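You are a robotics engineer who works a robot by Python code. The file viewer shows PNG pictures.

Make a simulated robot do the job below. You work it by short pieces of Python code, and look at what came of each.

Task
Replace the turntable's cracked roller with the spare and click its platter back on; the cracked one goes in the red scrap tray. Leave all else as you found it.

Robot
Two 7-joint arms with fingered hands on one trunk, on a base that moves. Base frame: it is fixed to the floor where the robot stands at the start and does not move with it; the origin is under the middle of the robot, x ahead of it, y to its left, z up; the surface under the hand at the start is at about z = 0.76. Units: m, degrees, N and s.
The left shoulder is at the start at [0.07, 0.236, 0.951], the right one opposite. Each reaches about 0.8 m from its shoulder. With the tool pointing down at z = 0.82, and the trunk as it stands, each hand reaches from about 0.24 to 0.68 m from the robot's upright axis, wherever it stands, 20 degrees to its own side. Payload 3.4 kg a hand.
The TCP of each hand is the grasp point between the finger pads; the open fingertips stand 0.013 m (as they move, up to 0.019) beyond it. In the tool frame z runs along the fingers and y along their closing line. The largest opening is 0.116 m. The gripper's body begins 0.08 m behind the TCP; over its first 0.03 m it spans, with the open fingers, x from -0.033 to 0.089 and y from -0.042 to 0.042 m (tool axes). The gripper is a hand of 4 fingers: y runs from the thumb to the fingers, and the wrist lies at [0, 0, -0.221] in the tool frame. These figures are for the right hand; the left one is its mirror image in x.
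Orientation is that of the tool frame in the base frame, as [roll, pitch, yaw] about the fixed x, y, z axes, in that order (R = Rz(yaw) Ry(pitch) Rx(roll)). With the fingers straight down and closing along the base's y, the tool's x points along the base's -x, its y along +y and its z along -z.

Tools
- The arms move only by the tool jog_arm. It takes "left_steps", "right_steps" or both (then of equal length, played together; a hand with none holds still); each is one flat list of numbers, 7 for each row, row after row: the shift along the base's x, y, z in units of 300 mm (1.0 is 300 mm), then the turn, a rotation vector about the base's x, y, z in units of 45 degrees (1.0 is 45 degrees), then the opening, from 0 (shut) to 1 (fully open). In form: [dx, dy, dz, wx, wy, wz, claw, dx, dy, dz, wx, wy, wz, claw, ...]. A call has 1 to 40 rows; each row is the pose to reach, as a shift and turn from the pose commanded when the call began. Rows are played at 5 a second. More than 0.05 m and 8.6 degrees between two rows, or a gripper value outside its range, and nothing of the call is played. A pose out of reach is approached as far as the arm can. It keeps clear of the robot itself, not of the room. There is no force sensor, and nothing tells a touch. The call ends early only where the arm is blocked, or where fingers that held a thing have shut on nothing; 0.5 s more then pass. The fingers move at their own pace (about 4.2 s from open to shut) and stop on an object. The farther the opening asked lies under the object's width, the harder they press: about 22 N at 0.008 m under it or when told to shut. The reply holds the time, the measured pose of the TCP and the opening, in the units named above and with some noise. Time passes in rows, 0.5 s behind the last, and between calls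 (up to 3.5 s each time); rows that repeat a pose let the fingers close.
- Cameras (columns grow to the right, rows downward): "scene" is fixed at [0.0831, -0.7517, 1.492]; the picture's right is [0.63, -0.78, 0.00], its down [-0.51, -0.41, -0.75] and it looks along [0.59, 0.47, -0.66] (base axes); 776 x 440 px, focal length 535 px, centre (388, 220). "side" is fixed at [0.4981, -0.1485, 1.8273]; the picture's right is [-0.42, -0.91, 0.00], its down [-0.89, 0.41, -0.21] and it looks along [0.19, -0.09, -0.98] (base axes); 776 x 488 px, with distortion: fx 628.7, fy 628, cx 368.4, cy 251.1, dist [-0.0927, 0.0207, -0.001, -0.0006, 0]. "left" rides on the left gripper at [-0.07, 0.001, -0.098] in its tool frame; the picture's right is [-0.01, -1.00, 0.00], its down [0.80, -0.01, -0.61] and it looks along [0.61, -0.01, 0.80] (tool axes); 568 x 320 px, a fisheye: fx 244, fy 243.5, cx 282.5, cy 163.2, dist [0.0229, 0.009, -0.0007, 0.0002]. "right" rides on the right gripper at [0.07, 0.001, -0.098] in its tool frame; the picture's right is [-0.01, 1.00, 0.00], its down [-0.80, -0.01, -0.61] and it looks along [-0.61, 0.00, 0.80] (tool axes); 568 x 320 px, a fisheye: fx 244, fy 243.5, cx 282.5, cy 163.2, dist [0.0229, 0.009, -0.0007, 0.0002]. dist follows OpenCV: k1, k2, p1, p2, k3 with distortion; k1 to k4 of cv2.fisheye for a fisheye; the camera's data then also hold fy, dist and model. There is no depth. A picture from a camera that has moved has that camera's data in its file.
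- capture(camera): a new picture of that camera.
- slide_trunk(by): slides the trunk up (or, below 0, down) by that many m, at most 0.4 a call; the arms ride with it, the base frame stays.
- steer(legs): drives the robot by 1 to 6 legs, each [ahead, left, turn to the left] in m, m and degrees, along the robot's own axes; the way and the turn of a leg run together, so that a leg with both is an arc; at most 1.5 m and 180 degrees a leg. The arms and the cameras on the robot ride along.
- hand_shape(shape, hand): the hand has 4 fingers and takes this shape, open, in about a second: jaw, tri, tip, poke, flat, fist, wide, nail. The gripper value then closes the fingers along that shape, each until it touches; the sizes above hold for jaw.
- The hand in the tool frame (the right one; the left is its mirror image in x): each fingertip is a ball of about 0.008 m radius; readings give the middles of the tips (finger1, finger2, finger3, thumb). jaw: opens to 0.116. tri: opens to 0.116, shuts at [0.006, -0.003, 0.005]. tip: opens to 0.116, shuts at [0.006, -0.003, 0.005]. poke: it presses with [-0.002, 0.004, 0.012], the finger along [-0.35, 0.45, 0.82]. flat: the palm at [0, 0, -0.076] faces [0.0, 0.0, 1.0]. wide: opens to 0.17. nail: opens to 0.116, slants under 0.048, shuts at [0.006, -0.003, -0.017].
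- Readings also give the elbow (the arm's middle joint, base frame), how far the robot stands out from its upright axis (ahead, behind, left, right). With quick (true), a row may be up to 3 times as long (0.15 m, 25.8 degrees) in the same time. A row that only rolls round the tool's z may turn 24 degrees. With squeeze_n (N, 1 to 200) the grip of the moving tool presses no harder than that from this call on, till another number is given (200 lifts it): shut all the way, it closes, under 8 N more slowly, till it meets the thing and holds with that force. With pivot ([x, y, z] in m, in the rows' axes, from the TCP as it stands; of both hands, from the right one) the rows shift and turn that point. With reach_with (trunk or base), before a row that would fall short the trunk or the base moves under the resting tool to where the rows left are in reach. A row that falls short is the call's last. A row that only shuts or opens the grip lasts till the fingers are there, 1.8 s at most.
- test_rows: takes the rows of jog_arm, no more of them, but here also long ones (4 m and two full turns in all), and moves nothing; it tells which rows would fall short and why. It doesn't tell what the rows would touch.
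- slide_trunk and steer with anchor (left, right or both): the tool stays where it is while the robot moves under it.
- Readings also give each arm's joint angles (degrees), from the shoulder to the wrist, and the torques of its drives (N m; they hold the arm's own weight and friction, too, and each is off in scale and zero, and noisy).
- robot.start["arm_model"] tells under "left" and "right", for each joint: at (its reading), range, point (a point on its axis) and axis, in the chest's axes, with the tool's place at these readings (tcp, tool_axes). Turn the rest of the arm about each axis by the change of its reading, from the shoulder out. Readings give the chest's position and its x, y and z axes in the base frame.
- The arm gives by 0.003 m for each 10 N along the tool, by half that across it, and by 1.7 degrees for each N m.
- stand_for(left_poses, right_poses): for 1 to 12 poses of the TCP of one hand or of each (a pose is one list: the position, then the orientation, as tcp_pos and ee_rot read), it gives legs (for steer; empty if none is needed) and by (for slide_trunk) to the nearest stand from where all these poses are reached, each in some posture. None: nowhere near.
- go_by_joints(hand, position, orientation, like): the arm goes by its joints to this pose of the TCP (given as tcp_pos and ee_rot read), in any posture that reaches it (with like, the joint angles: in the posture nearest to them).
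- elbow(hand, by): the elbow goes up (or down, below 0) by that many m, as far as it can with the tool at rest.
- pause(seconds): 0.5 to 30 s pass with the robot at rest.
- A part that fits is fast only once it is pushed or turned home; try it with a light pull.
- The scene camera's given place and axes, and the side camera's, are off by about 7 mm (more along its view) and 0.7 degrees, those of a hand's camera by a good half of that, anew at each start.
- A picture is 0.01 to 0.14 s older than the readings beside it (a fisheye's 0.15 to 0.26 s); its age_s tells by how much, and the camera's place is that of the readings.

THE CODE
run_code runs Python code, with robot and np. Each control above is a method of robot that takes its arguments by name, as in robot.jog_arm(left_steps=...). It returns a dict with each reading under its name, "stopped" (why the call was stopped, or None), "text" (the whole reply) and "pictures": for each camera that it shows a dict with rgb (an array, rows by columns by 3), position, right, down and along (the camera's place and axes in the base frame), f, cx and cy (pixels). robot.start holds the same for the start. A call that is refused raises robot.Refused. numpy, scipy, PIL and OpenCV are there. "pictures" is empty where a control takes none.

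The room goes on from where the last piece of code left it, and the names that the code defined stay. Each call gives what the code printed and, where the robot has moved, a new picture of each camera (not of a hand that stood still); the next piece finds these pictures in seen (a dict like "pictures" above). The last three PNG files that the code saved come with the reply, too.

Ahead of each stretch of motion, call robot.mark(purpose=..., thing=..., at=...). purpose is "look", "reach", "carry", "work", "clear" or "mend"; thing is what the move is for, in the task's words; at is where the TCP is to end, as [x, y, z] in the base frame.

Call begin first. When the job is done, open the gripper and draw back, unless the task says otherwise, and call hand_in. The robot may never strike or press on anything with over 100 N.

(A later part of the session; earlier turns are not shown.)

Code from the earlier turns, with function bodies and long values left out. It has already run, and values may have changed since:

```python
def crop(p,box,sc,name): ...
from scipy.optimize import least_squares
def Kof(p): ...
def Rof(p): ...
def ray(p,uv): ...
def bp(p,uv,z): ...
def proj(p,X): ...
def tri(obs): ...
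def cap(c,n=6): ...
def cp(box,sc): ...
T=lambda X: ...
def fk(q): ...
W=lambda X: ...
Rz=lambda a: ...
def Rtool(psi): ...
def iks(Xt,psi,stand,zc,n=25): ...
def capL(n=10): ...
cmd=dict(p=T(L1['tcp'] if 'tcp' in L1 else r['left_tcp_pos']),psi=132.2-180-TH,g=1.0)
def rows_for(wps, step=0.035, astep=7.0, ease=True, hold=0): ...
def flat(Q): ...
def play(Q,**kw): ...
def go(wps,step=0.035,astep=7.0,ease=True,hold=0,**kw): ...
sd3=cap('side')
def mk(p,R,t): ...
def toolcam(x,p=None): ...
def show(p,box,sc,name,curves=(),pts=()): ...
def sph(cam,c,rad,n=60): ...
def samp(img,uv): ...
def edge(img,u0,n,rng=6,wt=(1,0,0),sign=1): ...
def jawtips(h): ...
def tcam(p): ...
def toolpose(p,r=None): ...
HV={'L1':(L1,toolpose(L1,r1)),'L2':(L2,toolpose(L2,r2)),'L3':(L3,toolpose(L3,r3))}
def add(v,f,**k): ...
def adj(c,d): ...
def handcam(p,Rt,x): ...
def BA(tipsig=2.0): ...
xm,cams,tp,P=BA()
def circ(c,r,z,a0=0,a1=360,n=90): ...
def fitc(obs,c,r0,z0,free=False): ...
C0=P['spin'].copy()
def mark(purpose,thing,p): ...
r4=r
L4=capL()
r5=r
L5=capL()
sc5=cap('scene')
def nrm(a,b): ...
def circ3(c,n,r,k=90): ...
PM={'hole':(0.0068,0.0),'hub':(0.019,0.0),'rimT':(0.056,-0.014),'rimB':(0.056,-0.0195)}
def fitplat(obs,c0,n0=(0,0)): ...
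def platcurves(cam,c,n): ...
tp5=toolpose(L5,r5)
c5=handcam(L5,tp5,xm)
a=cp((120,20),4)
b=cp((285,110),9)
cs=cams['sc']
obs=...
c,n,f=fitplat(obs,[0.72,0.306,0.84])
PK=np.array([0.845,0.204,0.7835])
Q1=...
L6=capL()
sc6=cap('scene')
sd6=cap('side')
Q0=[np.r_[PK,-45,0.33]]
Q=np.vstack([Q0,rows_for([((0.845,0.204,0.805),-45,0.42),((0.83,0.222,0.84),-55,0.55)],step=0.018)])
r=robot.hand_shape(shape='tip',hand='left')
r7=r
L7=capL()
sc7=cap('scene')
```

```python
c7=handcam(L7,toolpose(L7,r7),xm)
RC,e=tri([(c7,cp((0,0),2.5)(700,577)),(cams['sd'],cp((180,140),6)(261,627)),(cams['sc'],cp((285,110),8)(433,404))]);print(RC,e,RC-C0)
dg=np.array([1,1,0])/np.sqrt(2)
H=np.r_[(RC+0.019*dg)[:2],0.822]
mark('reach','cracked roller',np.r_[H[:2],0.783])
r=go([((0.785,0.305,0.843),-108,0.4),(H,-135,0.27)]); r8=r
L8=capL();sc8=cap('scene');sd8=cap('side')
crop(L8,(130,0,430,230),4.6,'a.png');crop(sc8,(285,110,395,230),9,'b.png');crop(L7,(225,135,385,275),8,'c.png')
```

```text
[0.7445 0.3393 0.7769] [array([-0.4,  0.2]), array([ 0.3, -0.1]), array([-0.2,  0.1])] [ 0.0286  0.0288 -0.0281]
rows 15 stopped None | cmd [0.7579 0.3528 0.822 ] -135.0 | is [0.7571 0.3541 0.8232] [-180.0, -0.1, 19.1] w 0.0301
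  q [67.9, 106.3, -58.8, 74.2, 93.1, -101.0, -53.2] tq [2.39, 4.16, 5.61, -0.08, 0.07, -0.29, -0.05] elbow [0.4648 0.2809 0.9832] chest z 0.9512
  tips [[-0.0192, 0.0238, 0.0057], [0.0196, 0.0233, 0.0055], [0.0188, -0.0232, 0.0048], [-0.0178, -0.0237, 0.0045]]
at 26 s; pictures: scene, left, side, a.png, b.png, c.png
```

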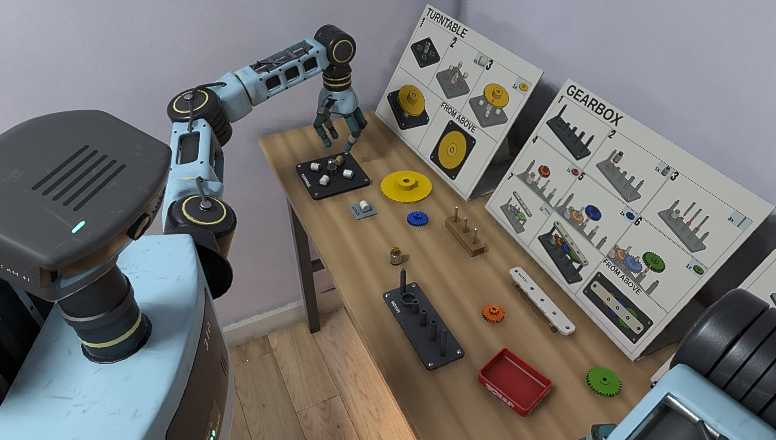

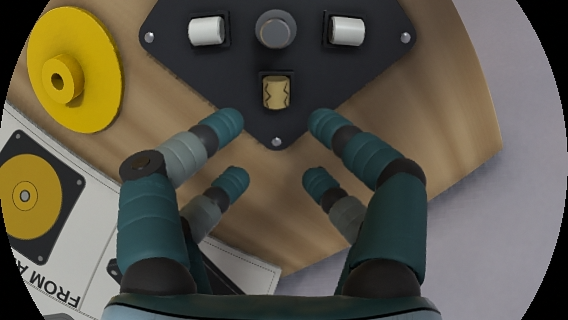

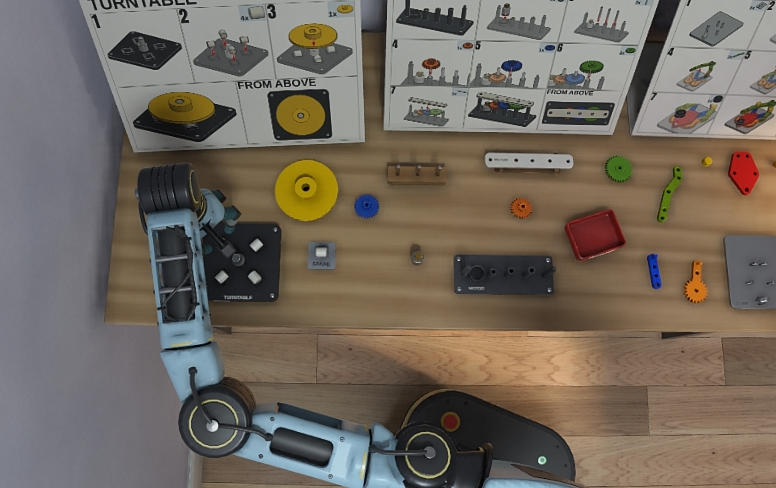

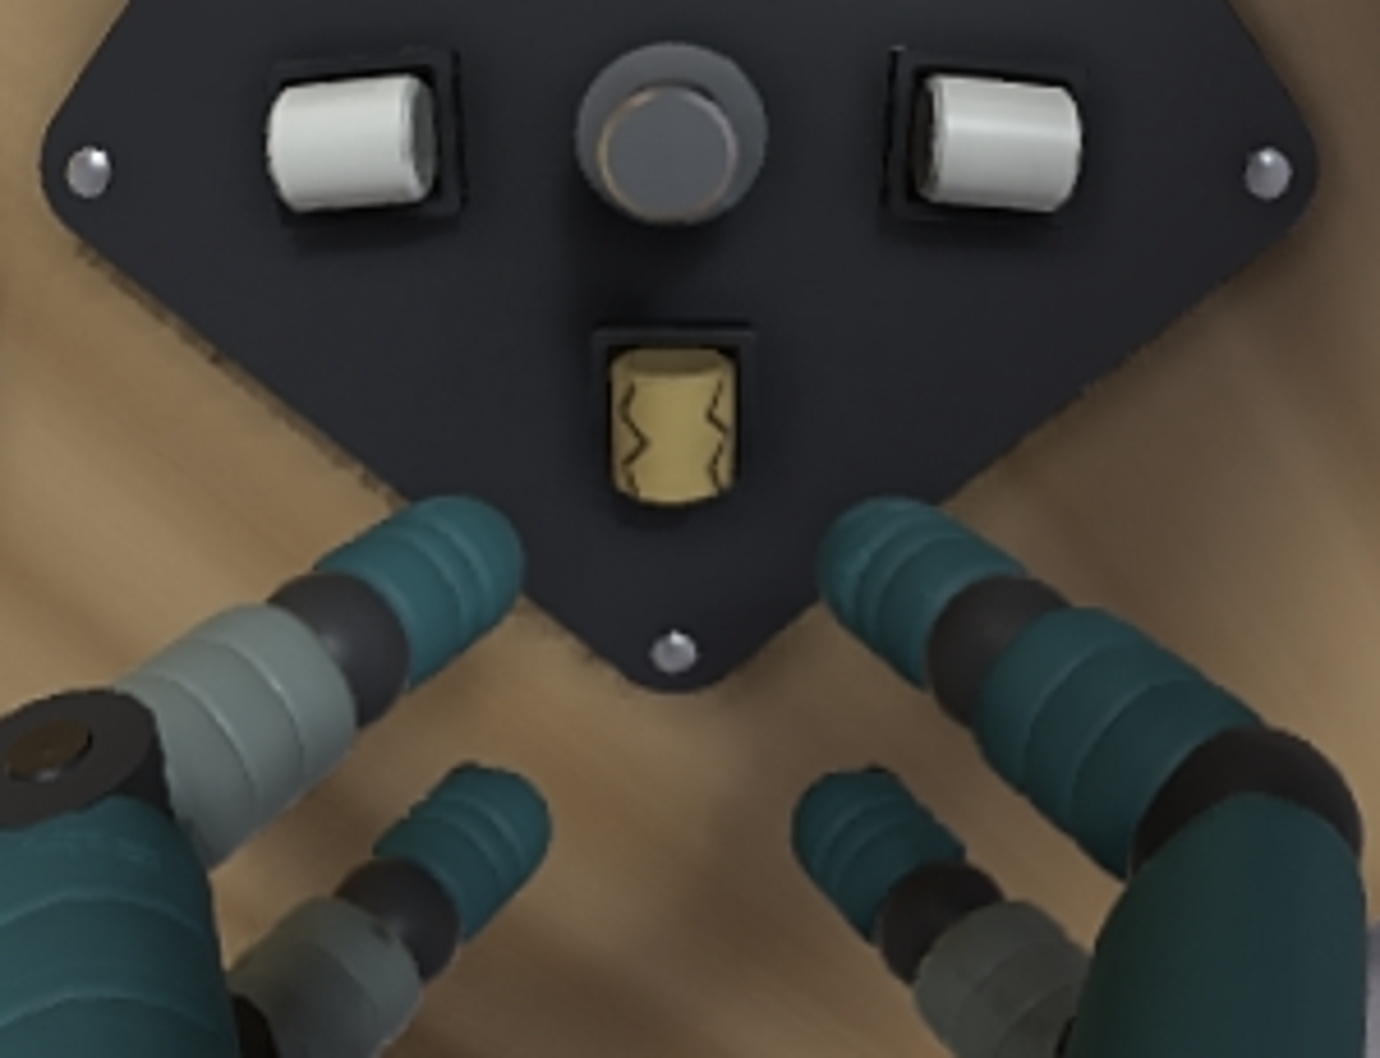

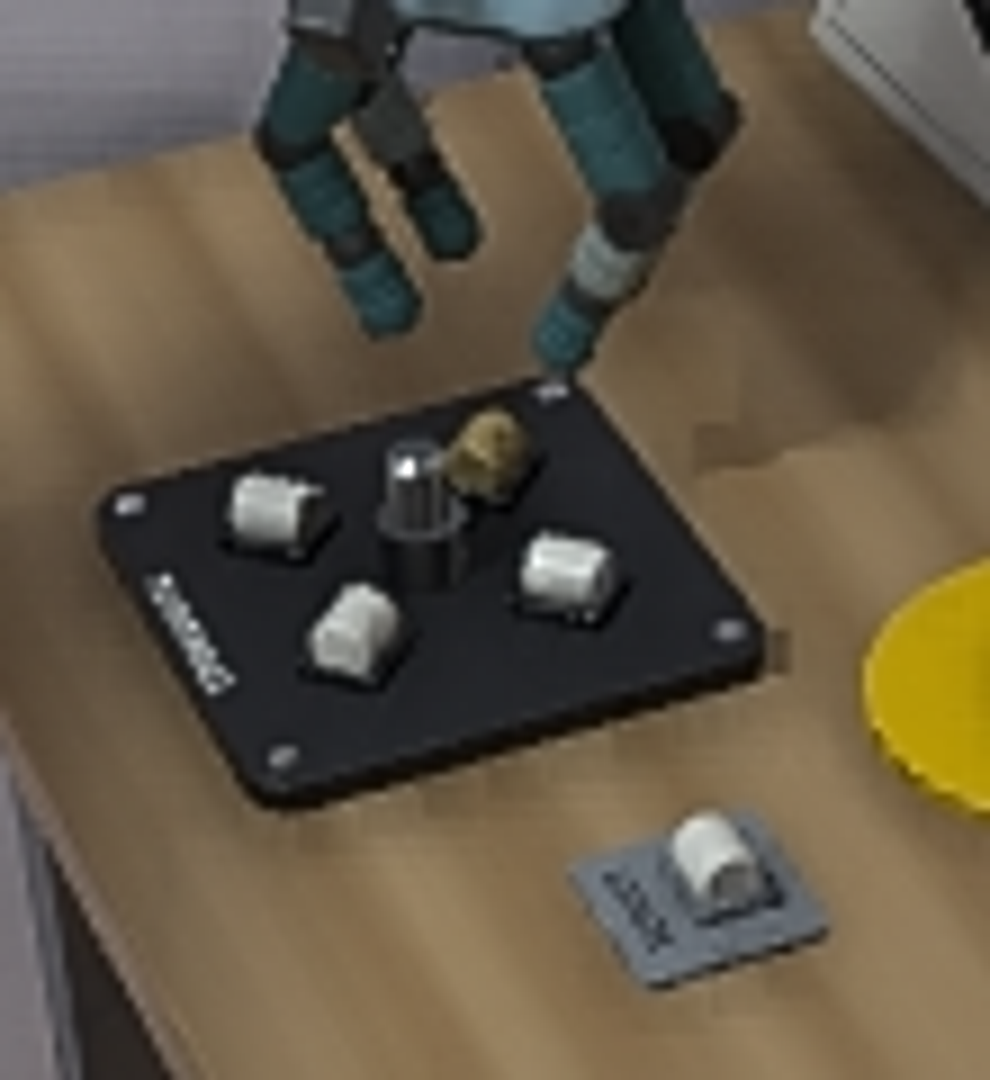

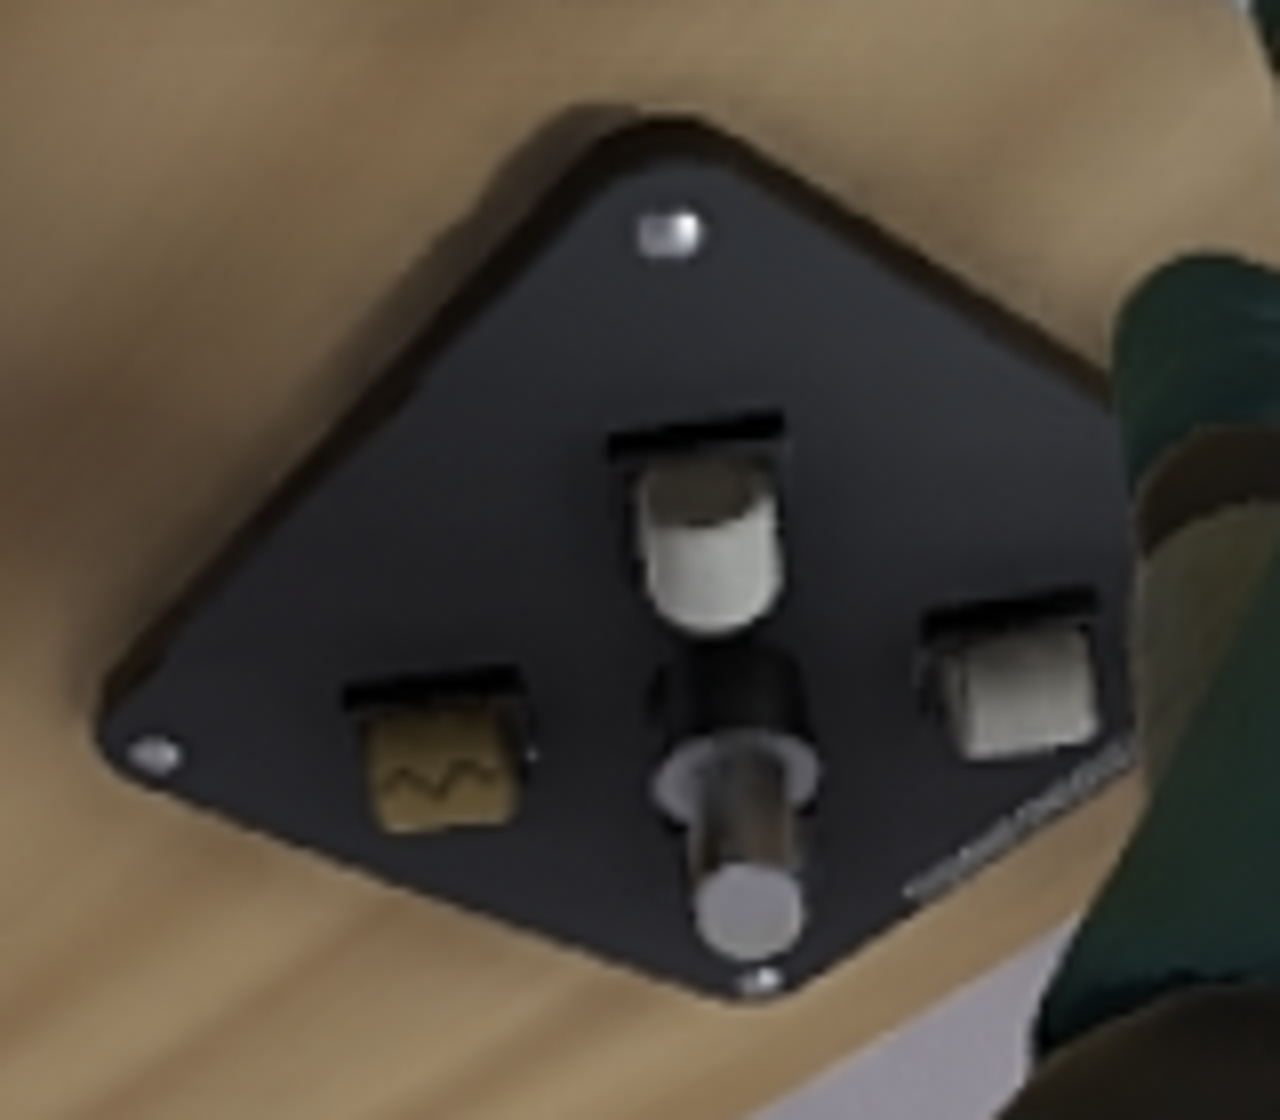

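```python
for n,p,rr in [('L4',L4,r4),('L7',L7,r7),('L8',L8,r8)]: HV[n]=(p,toolpose(p,rr))
add('L4',cp((120,20),4),sBL=(145,440),sFR=(1106,438),spin=(617,558))
add('L7',cp((225,135),8),sBR=(671,232),sBL=(155,753),spin=(750,913),sFL=(758,980))
add('L8',cp((130,0),4.6),sBR=(89,172),sFL=(1268,173),sBL=(673,651),spin=(668,155))
add('L8',lambda x,y:np.array([x,y],float),corner=(503.5,147))
add('sc',cp((285,110),8),sBL=(487,348))
xm,cams,tp,P=BA();C0=P['spin'].copy()
def cylc(cam,c,ax,r_,L):
    ax=np.array(ax,float);ax/=np.linalg.norm(ax);e1=np.cross(ax,[0,0,1.]);e1/=np.linalg.norm(e1);e2=np.cross(ax,e1);t=np.linspace(0,2*np.pi,50)
    return [proj(cam,c+s*ax*L/2+r_*(np.outer(np.cos(t),e1)+np.outer(np.sin(t),e2))) for s in (-1,1)]
def rect(cam,c,ax,L,Wd,z):
    ax=np.array(ax,float);e=np.cross([0,0,1.],ax);c=np.r_[c[:2],z]
    return proj(cam,[c+a*ax*L/2+b*e*Wd/2 for a,b in [(1,1),(1,-1),(-1,-1),(-1,1),(1,1)]])
def gam(p,g=0.55): q=dict(p);q['rgb']=(255*(p['rgb']/255.)**g).astype(np.uint8);return q
def ttcurves(cam,zc=0.7765,R=0.040):
    o=[]
    for a in [45,135,-45,-135]:
        ax=Rz(a+0.25)@[1,0,0];c=np.r_[C0[:2],zc]+R*ax
        o+=cylc(cam,c,ax,0.008,0.018)+[rect(cam,c,ax,0.0245,0.0225,zc-0.004)]
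    return o
show(gam(L8),(170,0,380,130),7,'a.png',ttcurves(cams['L8']))
show(gam(L7),(255,175,375,260),11,'b.png',ttcurves(cams['L7']))
```

```text
mount [-4.9886 -3.7831 -1.7919  4.064   7.2721 -0.5869  7.8307] 
 sd [0.319  0.2921 0.494  1.6323 2.1998 1.5595 0.1685] 
scene [ 5.5376  7.3144 -3.3484 -3.1445  1.9532 -8.6948] 
side [-0.083  -0.9951  2.4359  0.5802  2.1379  1.6375]
sc rms 0.14
sd rms 0.11
L1 rms 0.26
L2 rms 0.1
L3 rms 0.12
L4 rms 0.34
L7 rms 0.46
L8 rms 0.24
tips 0.6233858610381632 [array([0.1, 0.4]), array([ 0.3, -0.4]), array([ 0.2, -0.1]), array([-0.1,  0.1])]
[[ 0.2117 -0.1862  0.0373  0.0128  0.0605 -0.8581]
 [-0.5447  0.2901  0.1839  0.4168 -0.0349  0.0182]
 [ 0.1469 -0.4004  0.2792 -0.2109  0.0039  0.3186]
 [ 0.0593 -0.0039 -0.4296 -0.5145  0.1789 -0.429 ]
 [-0.2362  0.2564 -0.0139  0.3608 -0.0537  0.2936]
 [ 0.2847 -0.0055 -0.0664 -0.3664 -0.1144  0.5199]]
blu [0.8207 0.094  0.7744] [0.6 0.7 1. ]
corner [0.6048 0.5453 0.758 ] [0.8 1.3 1.2]
gBL [ 0.7285 -0.0665  0.7648] [0.7 0.6 0.9]
gBR [ 0.729  -0.2232  0.7648] [0.8 0.7 0.9]
gFL [ 0.676  -0.067   0.7648] [0.7 0.6 0.9]
gFR [ 0.6769 -0.2238  0.7648] [0.9 0.8 0.9]
h1 [ 0.7025 -0.121   0.7915] [0.7 0.6 1. ]
h2 [ 0.7027 -0.1499  0.7993] [0.7 0.7 1. ]
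h3 [ 0.7029 -0.1821  0.8077] [0.8 0.7 1. ]
org [ 0.8233 -0.1799  0.7743] [0.7 0.7 1.2]
p1 [0.8774 0.0411 0.8134] [0.6 0.7 0.9]
p2 [0.8776 0.0057 0.8136] [0.6 0.7 1. ]
p3 [ 0.8776 -0.0297  0.8138] [0.6 0.7 1. ]
sBL [0.7733 0.3686 0.7703] [0.4 0.5 0.6]
sBR [0.7741 0.2525 0.7703] [0.4 0.4 0.6]
sFL [0.6574 0.3684 0.7703] [0.5 0.6 0.6]
sFR [0.658  0.2524 0.7703] [0.5 0.4 0.6]
spin [0.7157 0.3105 0.8053] [0.4 0.4 0.7]
at 26 s; pictures: a.png, b.png
```

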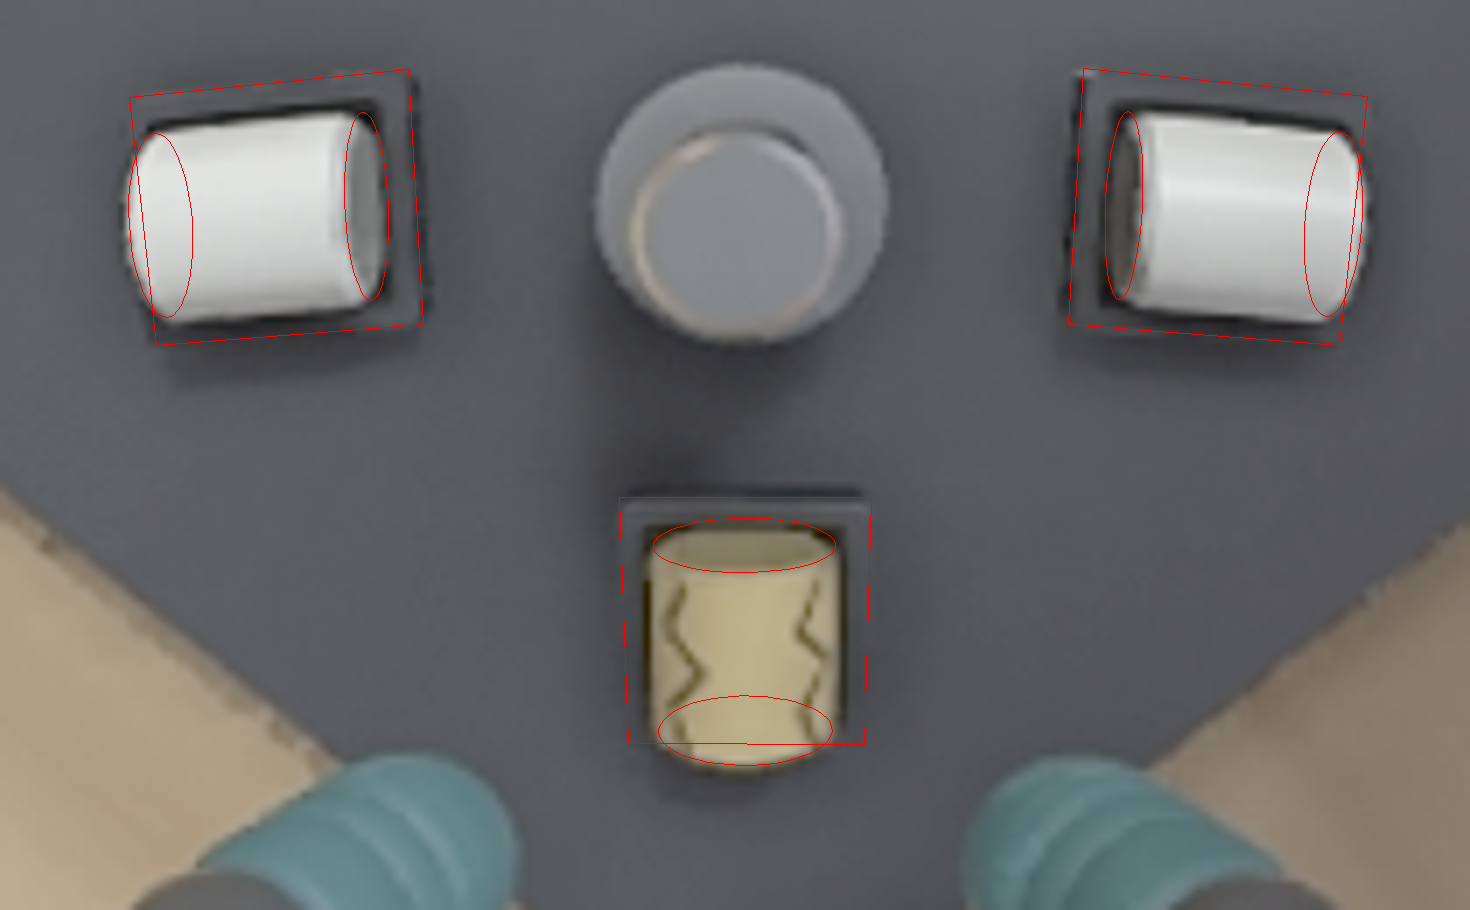

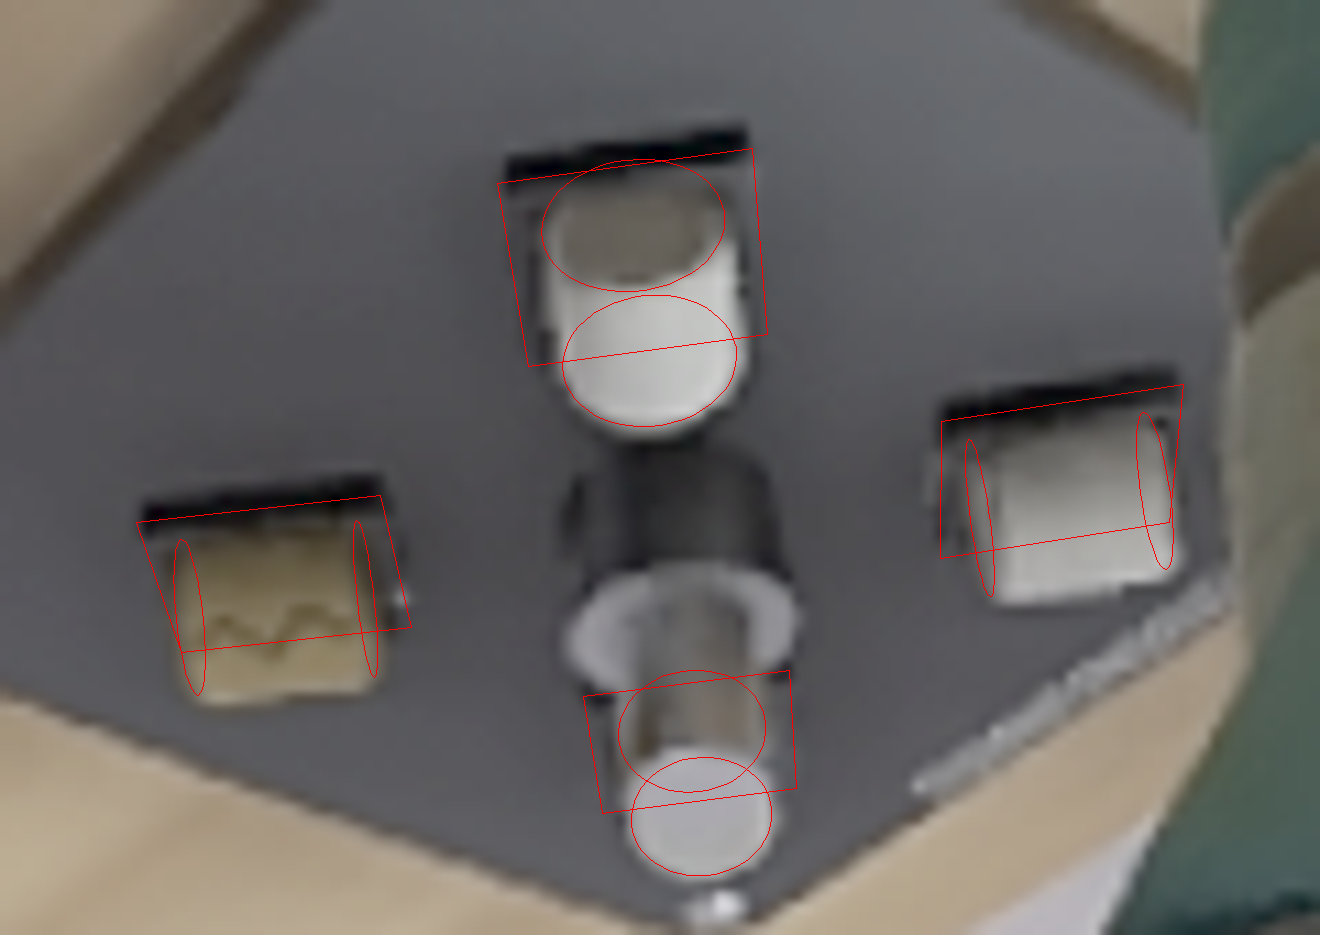

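```python
print(tp['L8'][1]-cmd['p'])
ax45=Rz(45.25)@[1,0,0]
RC=np.r_[C0[:2],0.7778]+0.040*ax45
GP=np.r_[(RC+0.0188*ax45)[:2],0.7848]
mark('reach','cracked roller',GP)
r=go([(GP+[0,-0.0004,0],-135,0.235)],step=0.011); r9=r
L9=capL();sc9=cap('scene')
tp9=toolpose(L9,r9);print(tp9[1]-GP)
c9=handcam(L9,tp9,xm)
show(gam(L9,.7),(110,20,440,220),4.5,'a.png',ttcurves(c9,0.7778),proj(c9,[P[k] for k in ['sBR','sFL','sBL','spin']]));crop(sc9,(300,130,380,210),12,'b.png')
```

```text
[-0.0002  0.0003  0.0007]
rows 5 stopped None | cmd [0.7571 0.3518 0.7848] -135.0 | is [0.7555 0.3522 0.7844] [-180.0, 0.0, 19.1] w 0.027
  q [67.1, 107.9, -65.9, 76.7, 96.2, -93.6, -52.8] tq [2.2, 4.26, 5.7, -0.29, 0.04, -0.15, -0.07] elbow [0.4567 0.2819 0.9848] chest z 0.9512
  tips [[-0.0185, 0.022, 0.0046], [0.0192, 0.0222, 0.0051], [0.0186, -0.0221, 0.0048], [-0.0179, -0.0217, 0.0053]]
[-0.001  -0.0001 -0.0009]
at 28 s; pictures: scene, left, side, a.png, b.png
```

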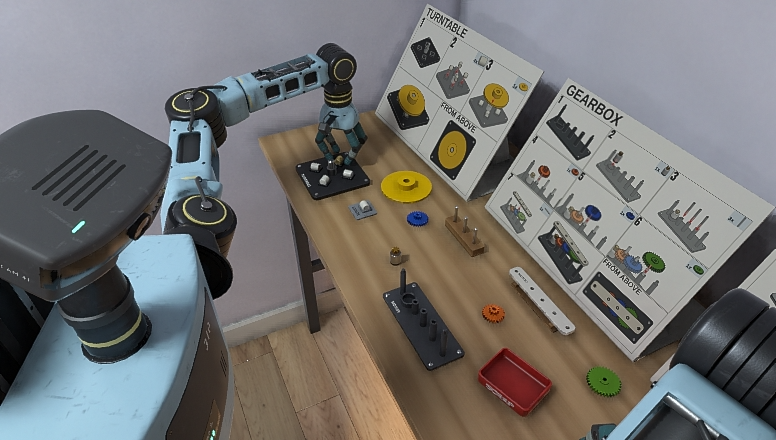

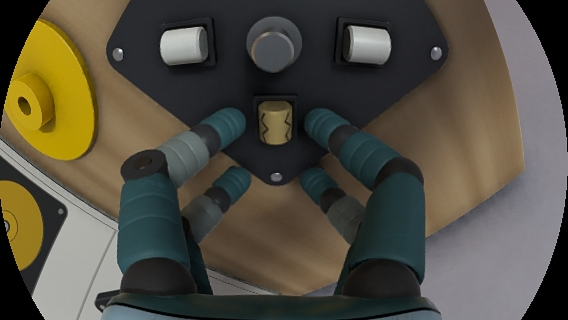

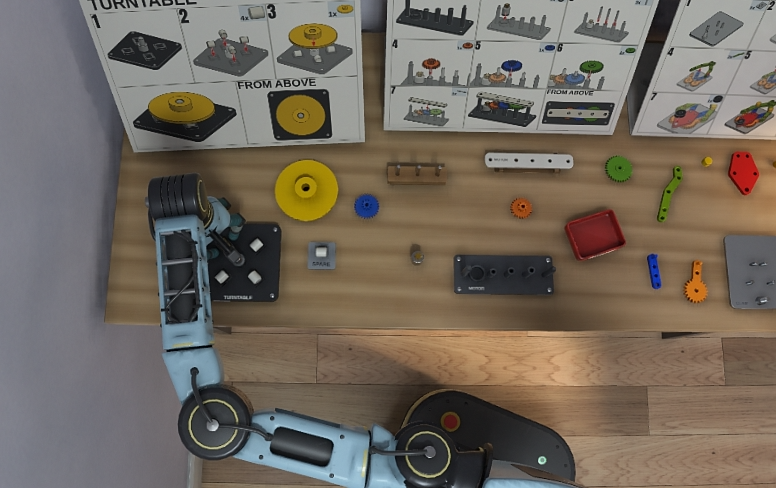

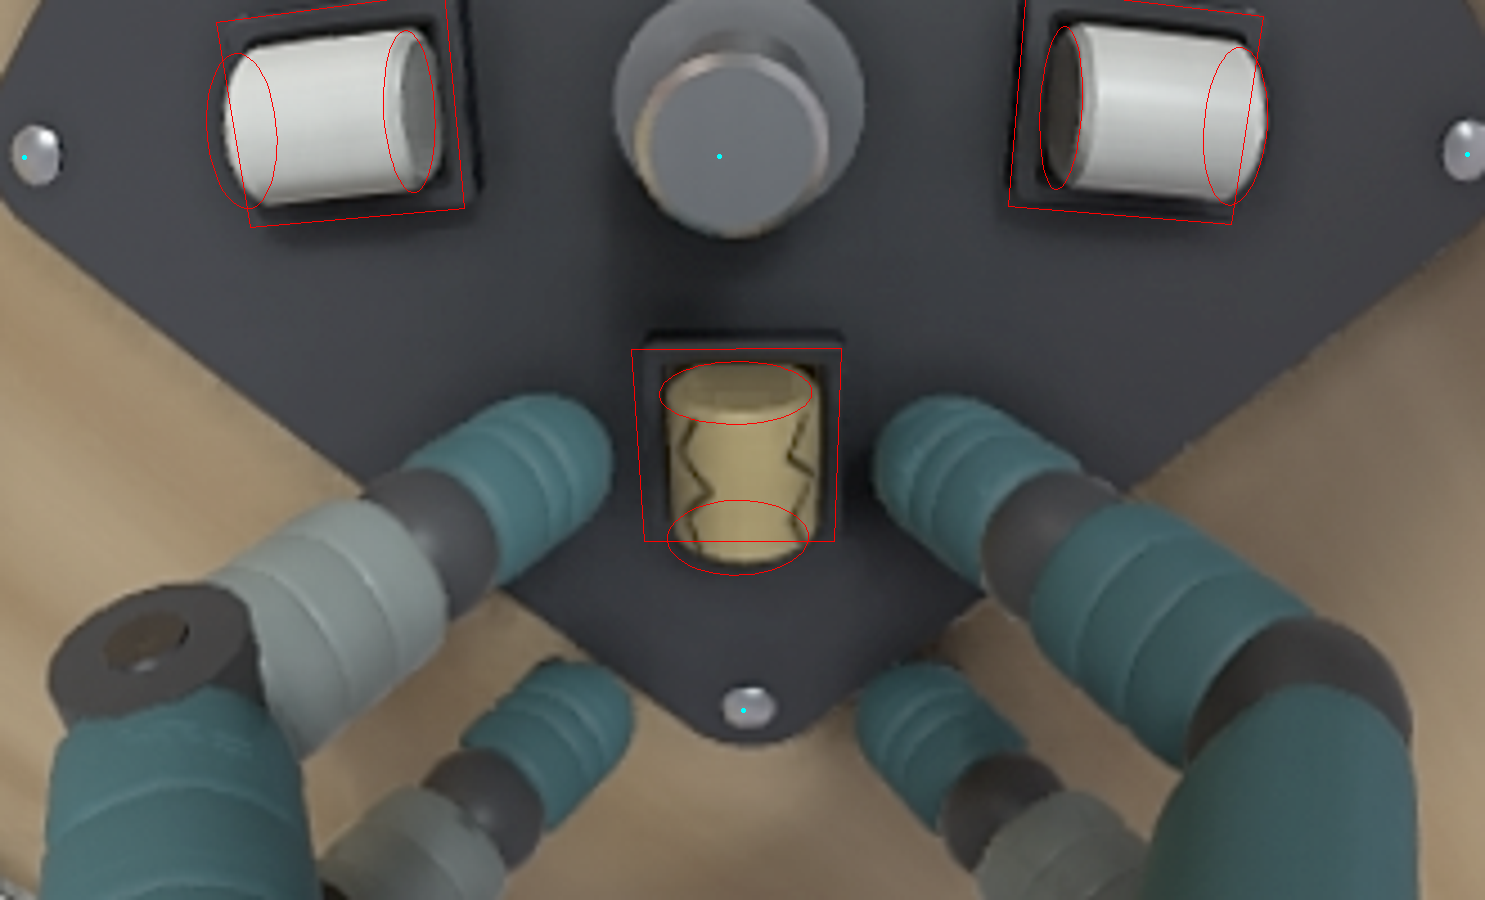

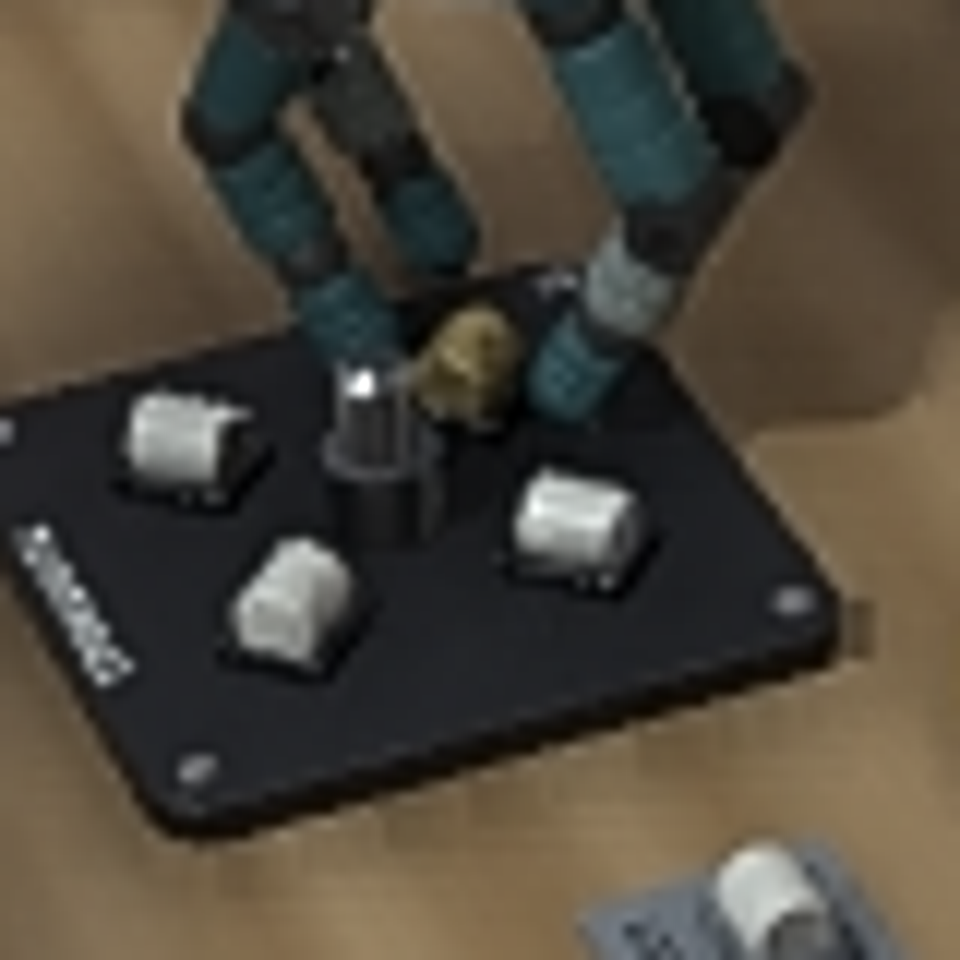

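```python
GPc=cmd['p'].copy()
r=play([np.r_[GPc,-135,0]],squeeze_n=8); r10=r
L10=capL()
mark('carry','cracked roller',(0.777,-0.29,0.782))
if r['left_grip_width']>0.011:
    r=play([np.r_[GPc+[0,0,d],-135,0] for d in [0.004,0.011,0.021,0.033]]); r11=r
L11=capL();sc11=cap('scene')
crop(gam(L10,.7),(190,60,360,210),7,'a.png');crop(gam(L11,.7),(190,40,360,210),7,'b.png');crop(sc11,(300,120,380,200),12,'c.png')
a=cp((340,140),5);b=cp((370,190),5)
TR=np.array([tri([(cams['sd'],a(*u)),(cams['sc'],b(*v))])[0] for u,v in [((1132,424),(675,796)),((1358,352),(903,967)),((1425,520),(770,1100)),((1200,597),(549,915))]]);print(TR,TR.mean(0))
```

```text
rows 1 stopped None | cmd [0.7571 0.3518 0.7848] -135.0 | is [0.7553 0.3524 0.7851] [-180.0, 0.0, 19.1] w 0.0088
  q [67.1, 107.9, -65.8, 76.6, 96.2, -93.7, -52.8] tq [2.14, 3.89, 5.4, -0.16, 0.04, -0.18, -0.06] elbow [0.4567 0.2819 0.9848] chest z 0.9513
  tips [[-0.0185, 0.014, 0.0041], [0.0188, 0.0061, 0.0039], [0.0191, -0.0064, 0.0044], [-0.0175, -0.0122, 0.0035]]
[[ 0.792  -0.256   0.7744]
 [ 0.8182 -0.3374  0.7768]
 [ 0.7566 -0.3564  0.7784]
 [ 0.7307 -0.2764  0.7765]] [ 0.7744 -0.3066  0.7765]
at 30 s; pictures: scene, left, side, a.png, b.png, c.png
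```

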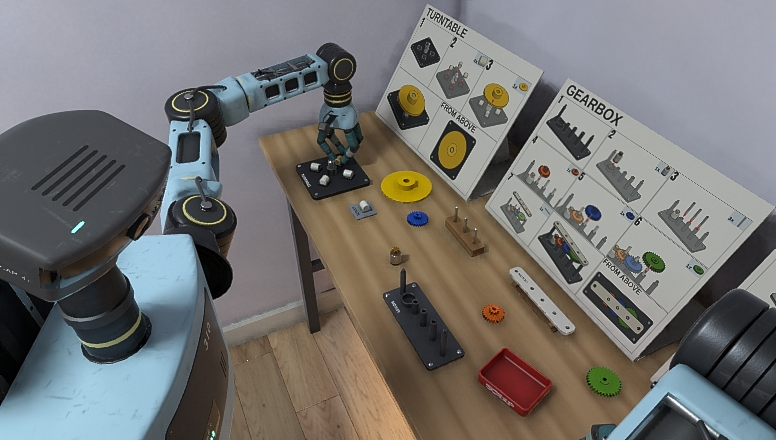

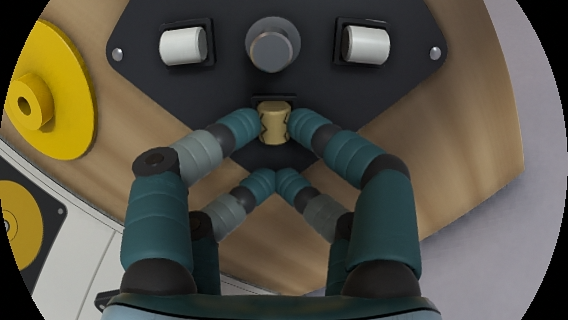

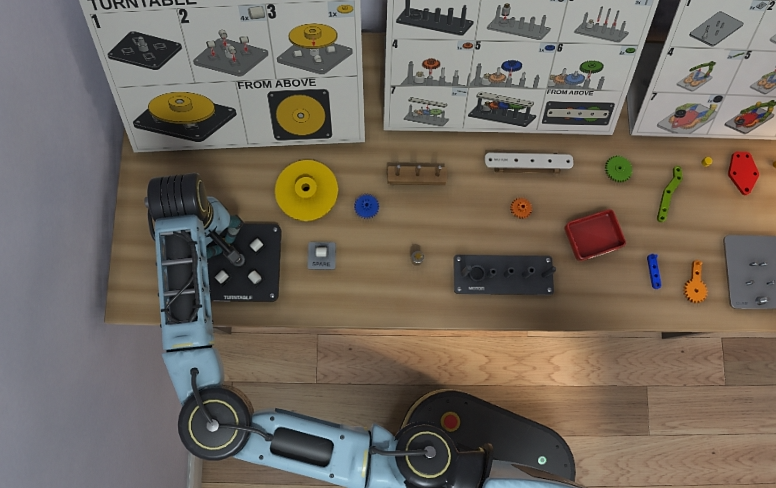

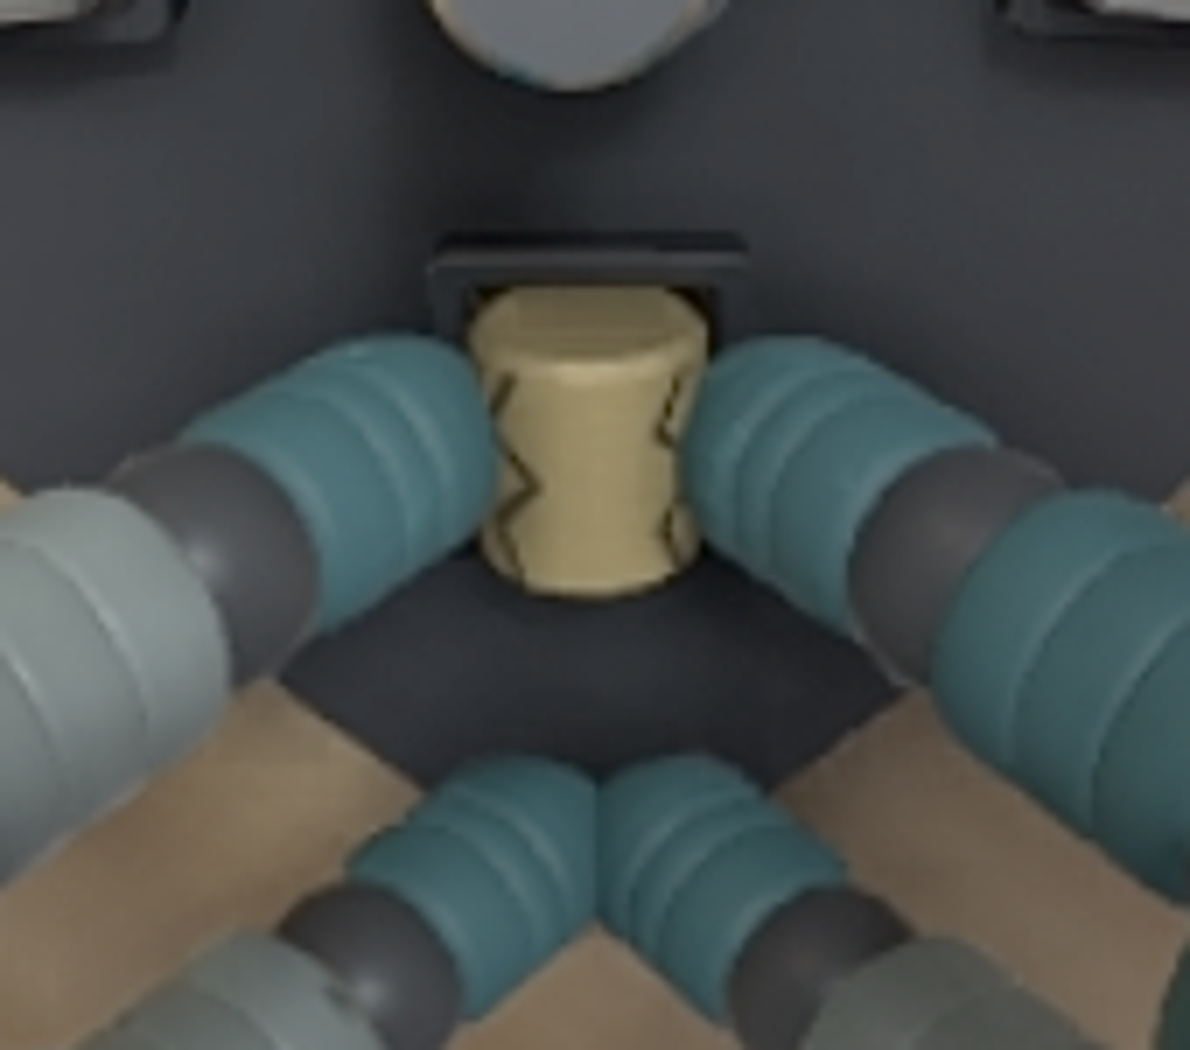

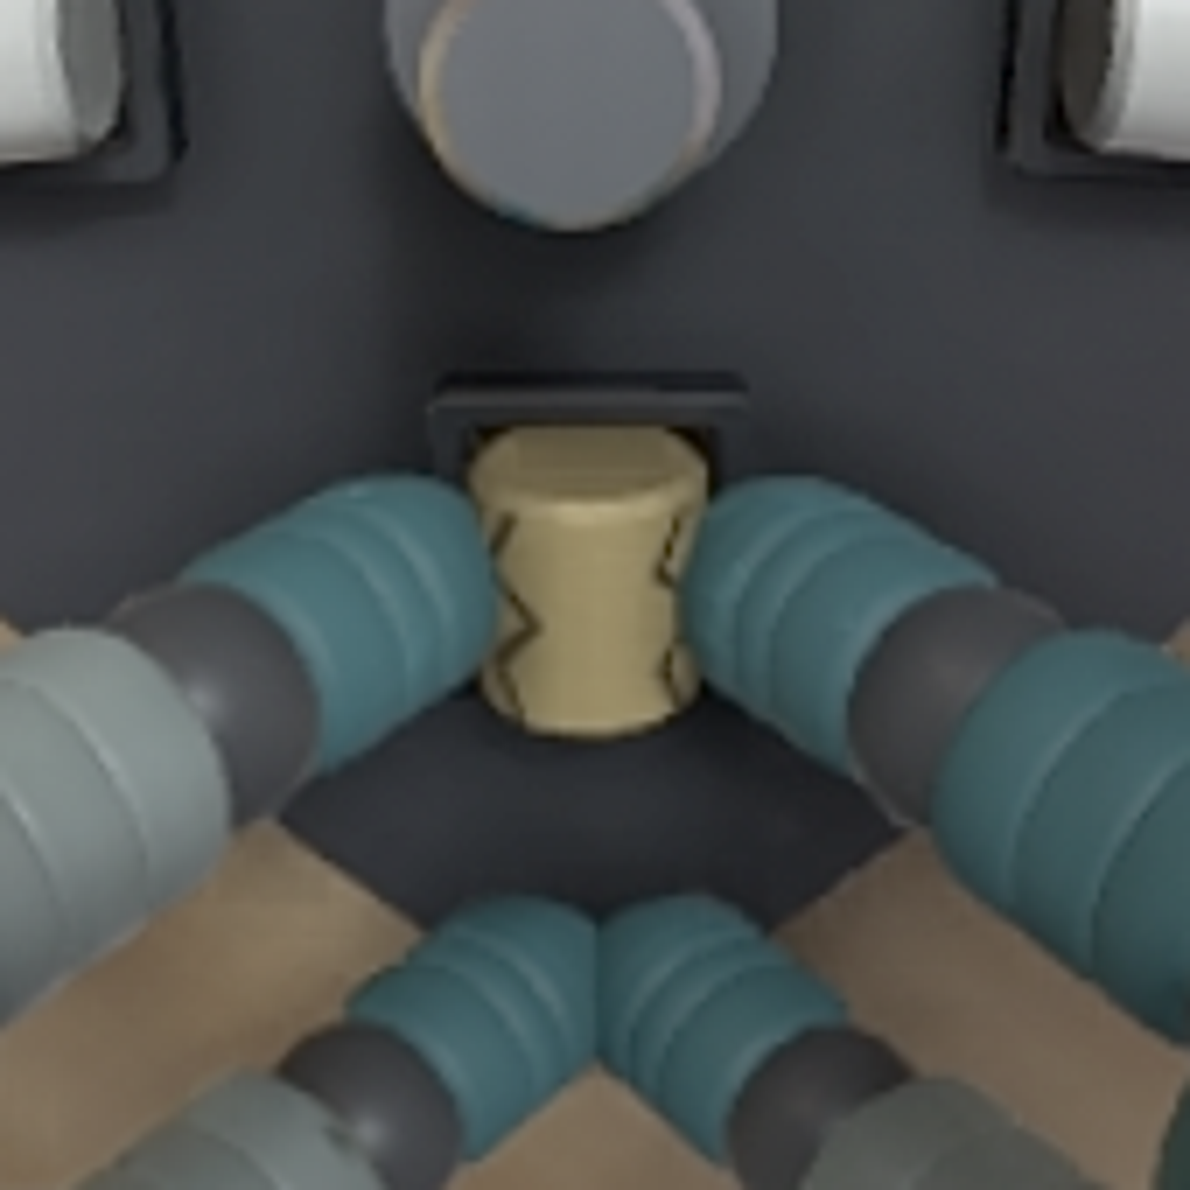

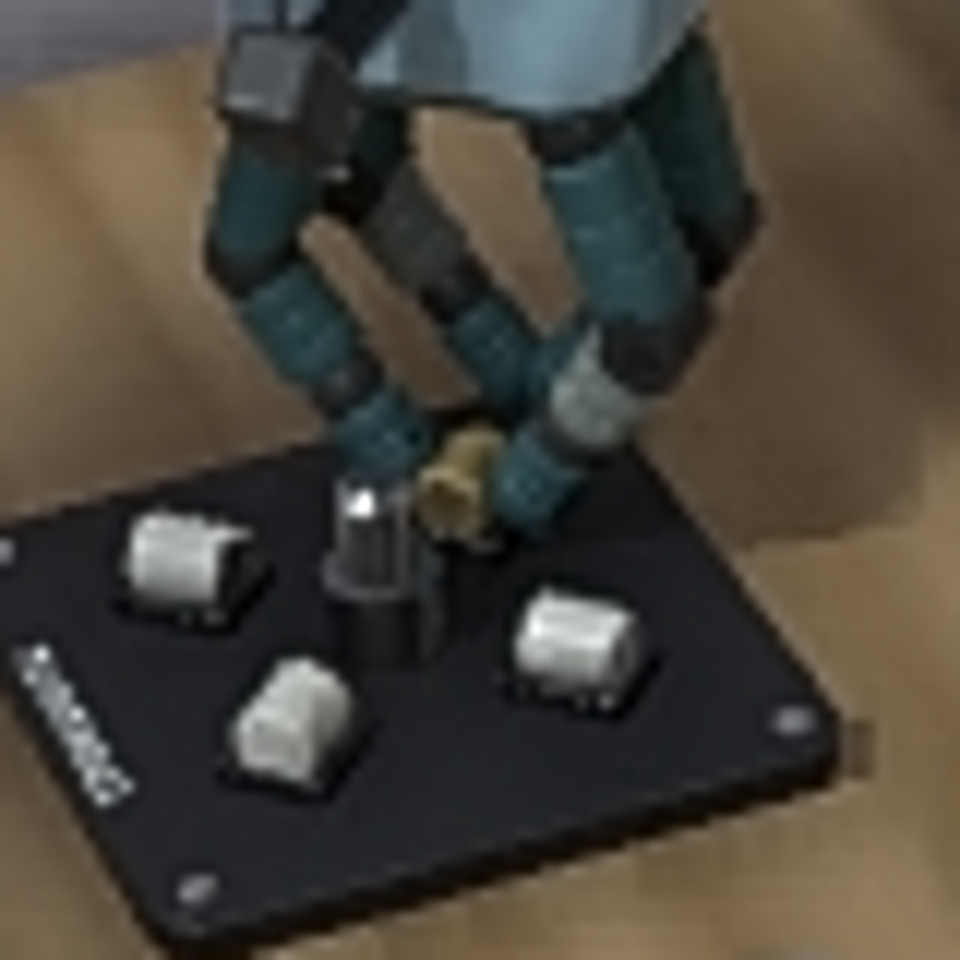

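```python
r=play([np.r_[GPc+[0,0,d],-135,0] for d in [0.004,0.011,0.019]]); r11=r
L11=capL();sc11=cap('scene')
crop(gam(L11,.7),(190,60,360,210),7,'b.png');crop(sc11,(300,120,380,200),12,'c.png')
```

```text
rows 3 stopped None | cmd [0.7571 0.3518 0.8038] -135.0 | is [0.7564 0.3509 0.8044] [-180.0, 0.0, 19.0] w 0.0092
  q [67.2, 107.5, -62.3, 75.9, 95.0, -97.3, -52.9] tq [2.55, 4.36, 6.09, -0.16, -0.07, -0.28, -0.03] elbow [0.4597 0.2808 0.9873] chest z 0.9512
  tips [[-0.0185, 0.014, 0.0041], [0.0188, 0.0061, 0.0039], [0.0191, -0.0064, 0.0044], [-0.0175, -0.0122, 0.0035]]
at 31 s; pictures: scene, left, side, b.png, c.png
```

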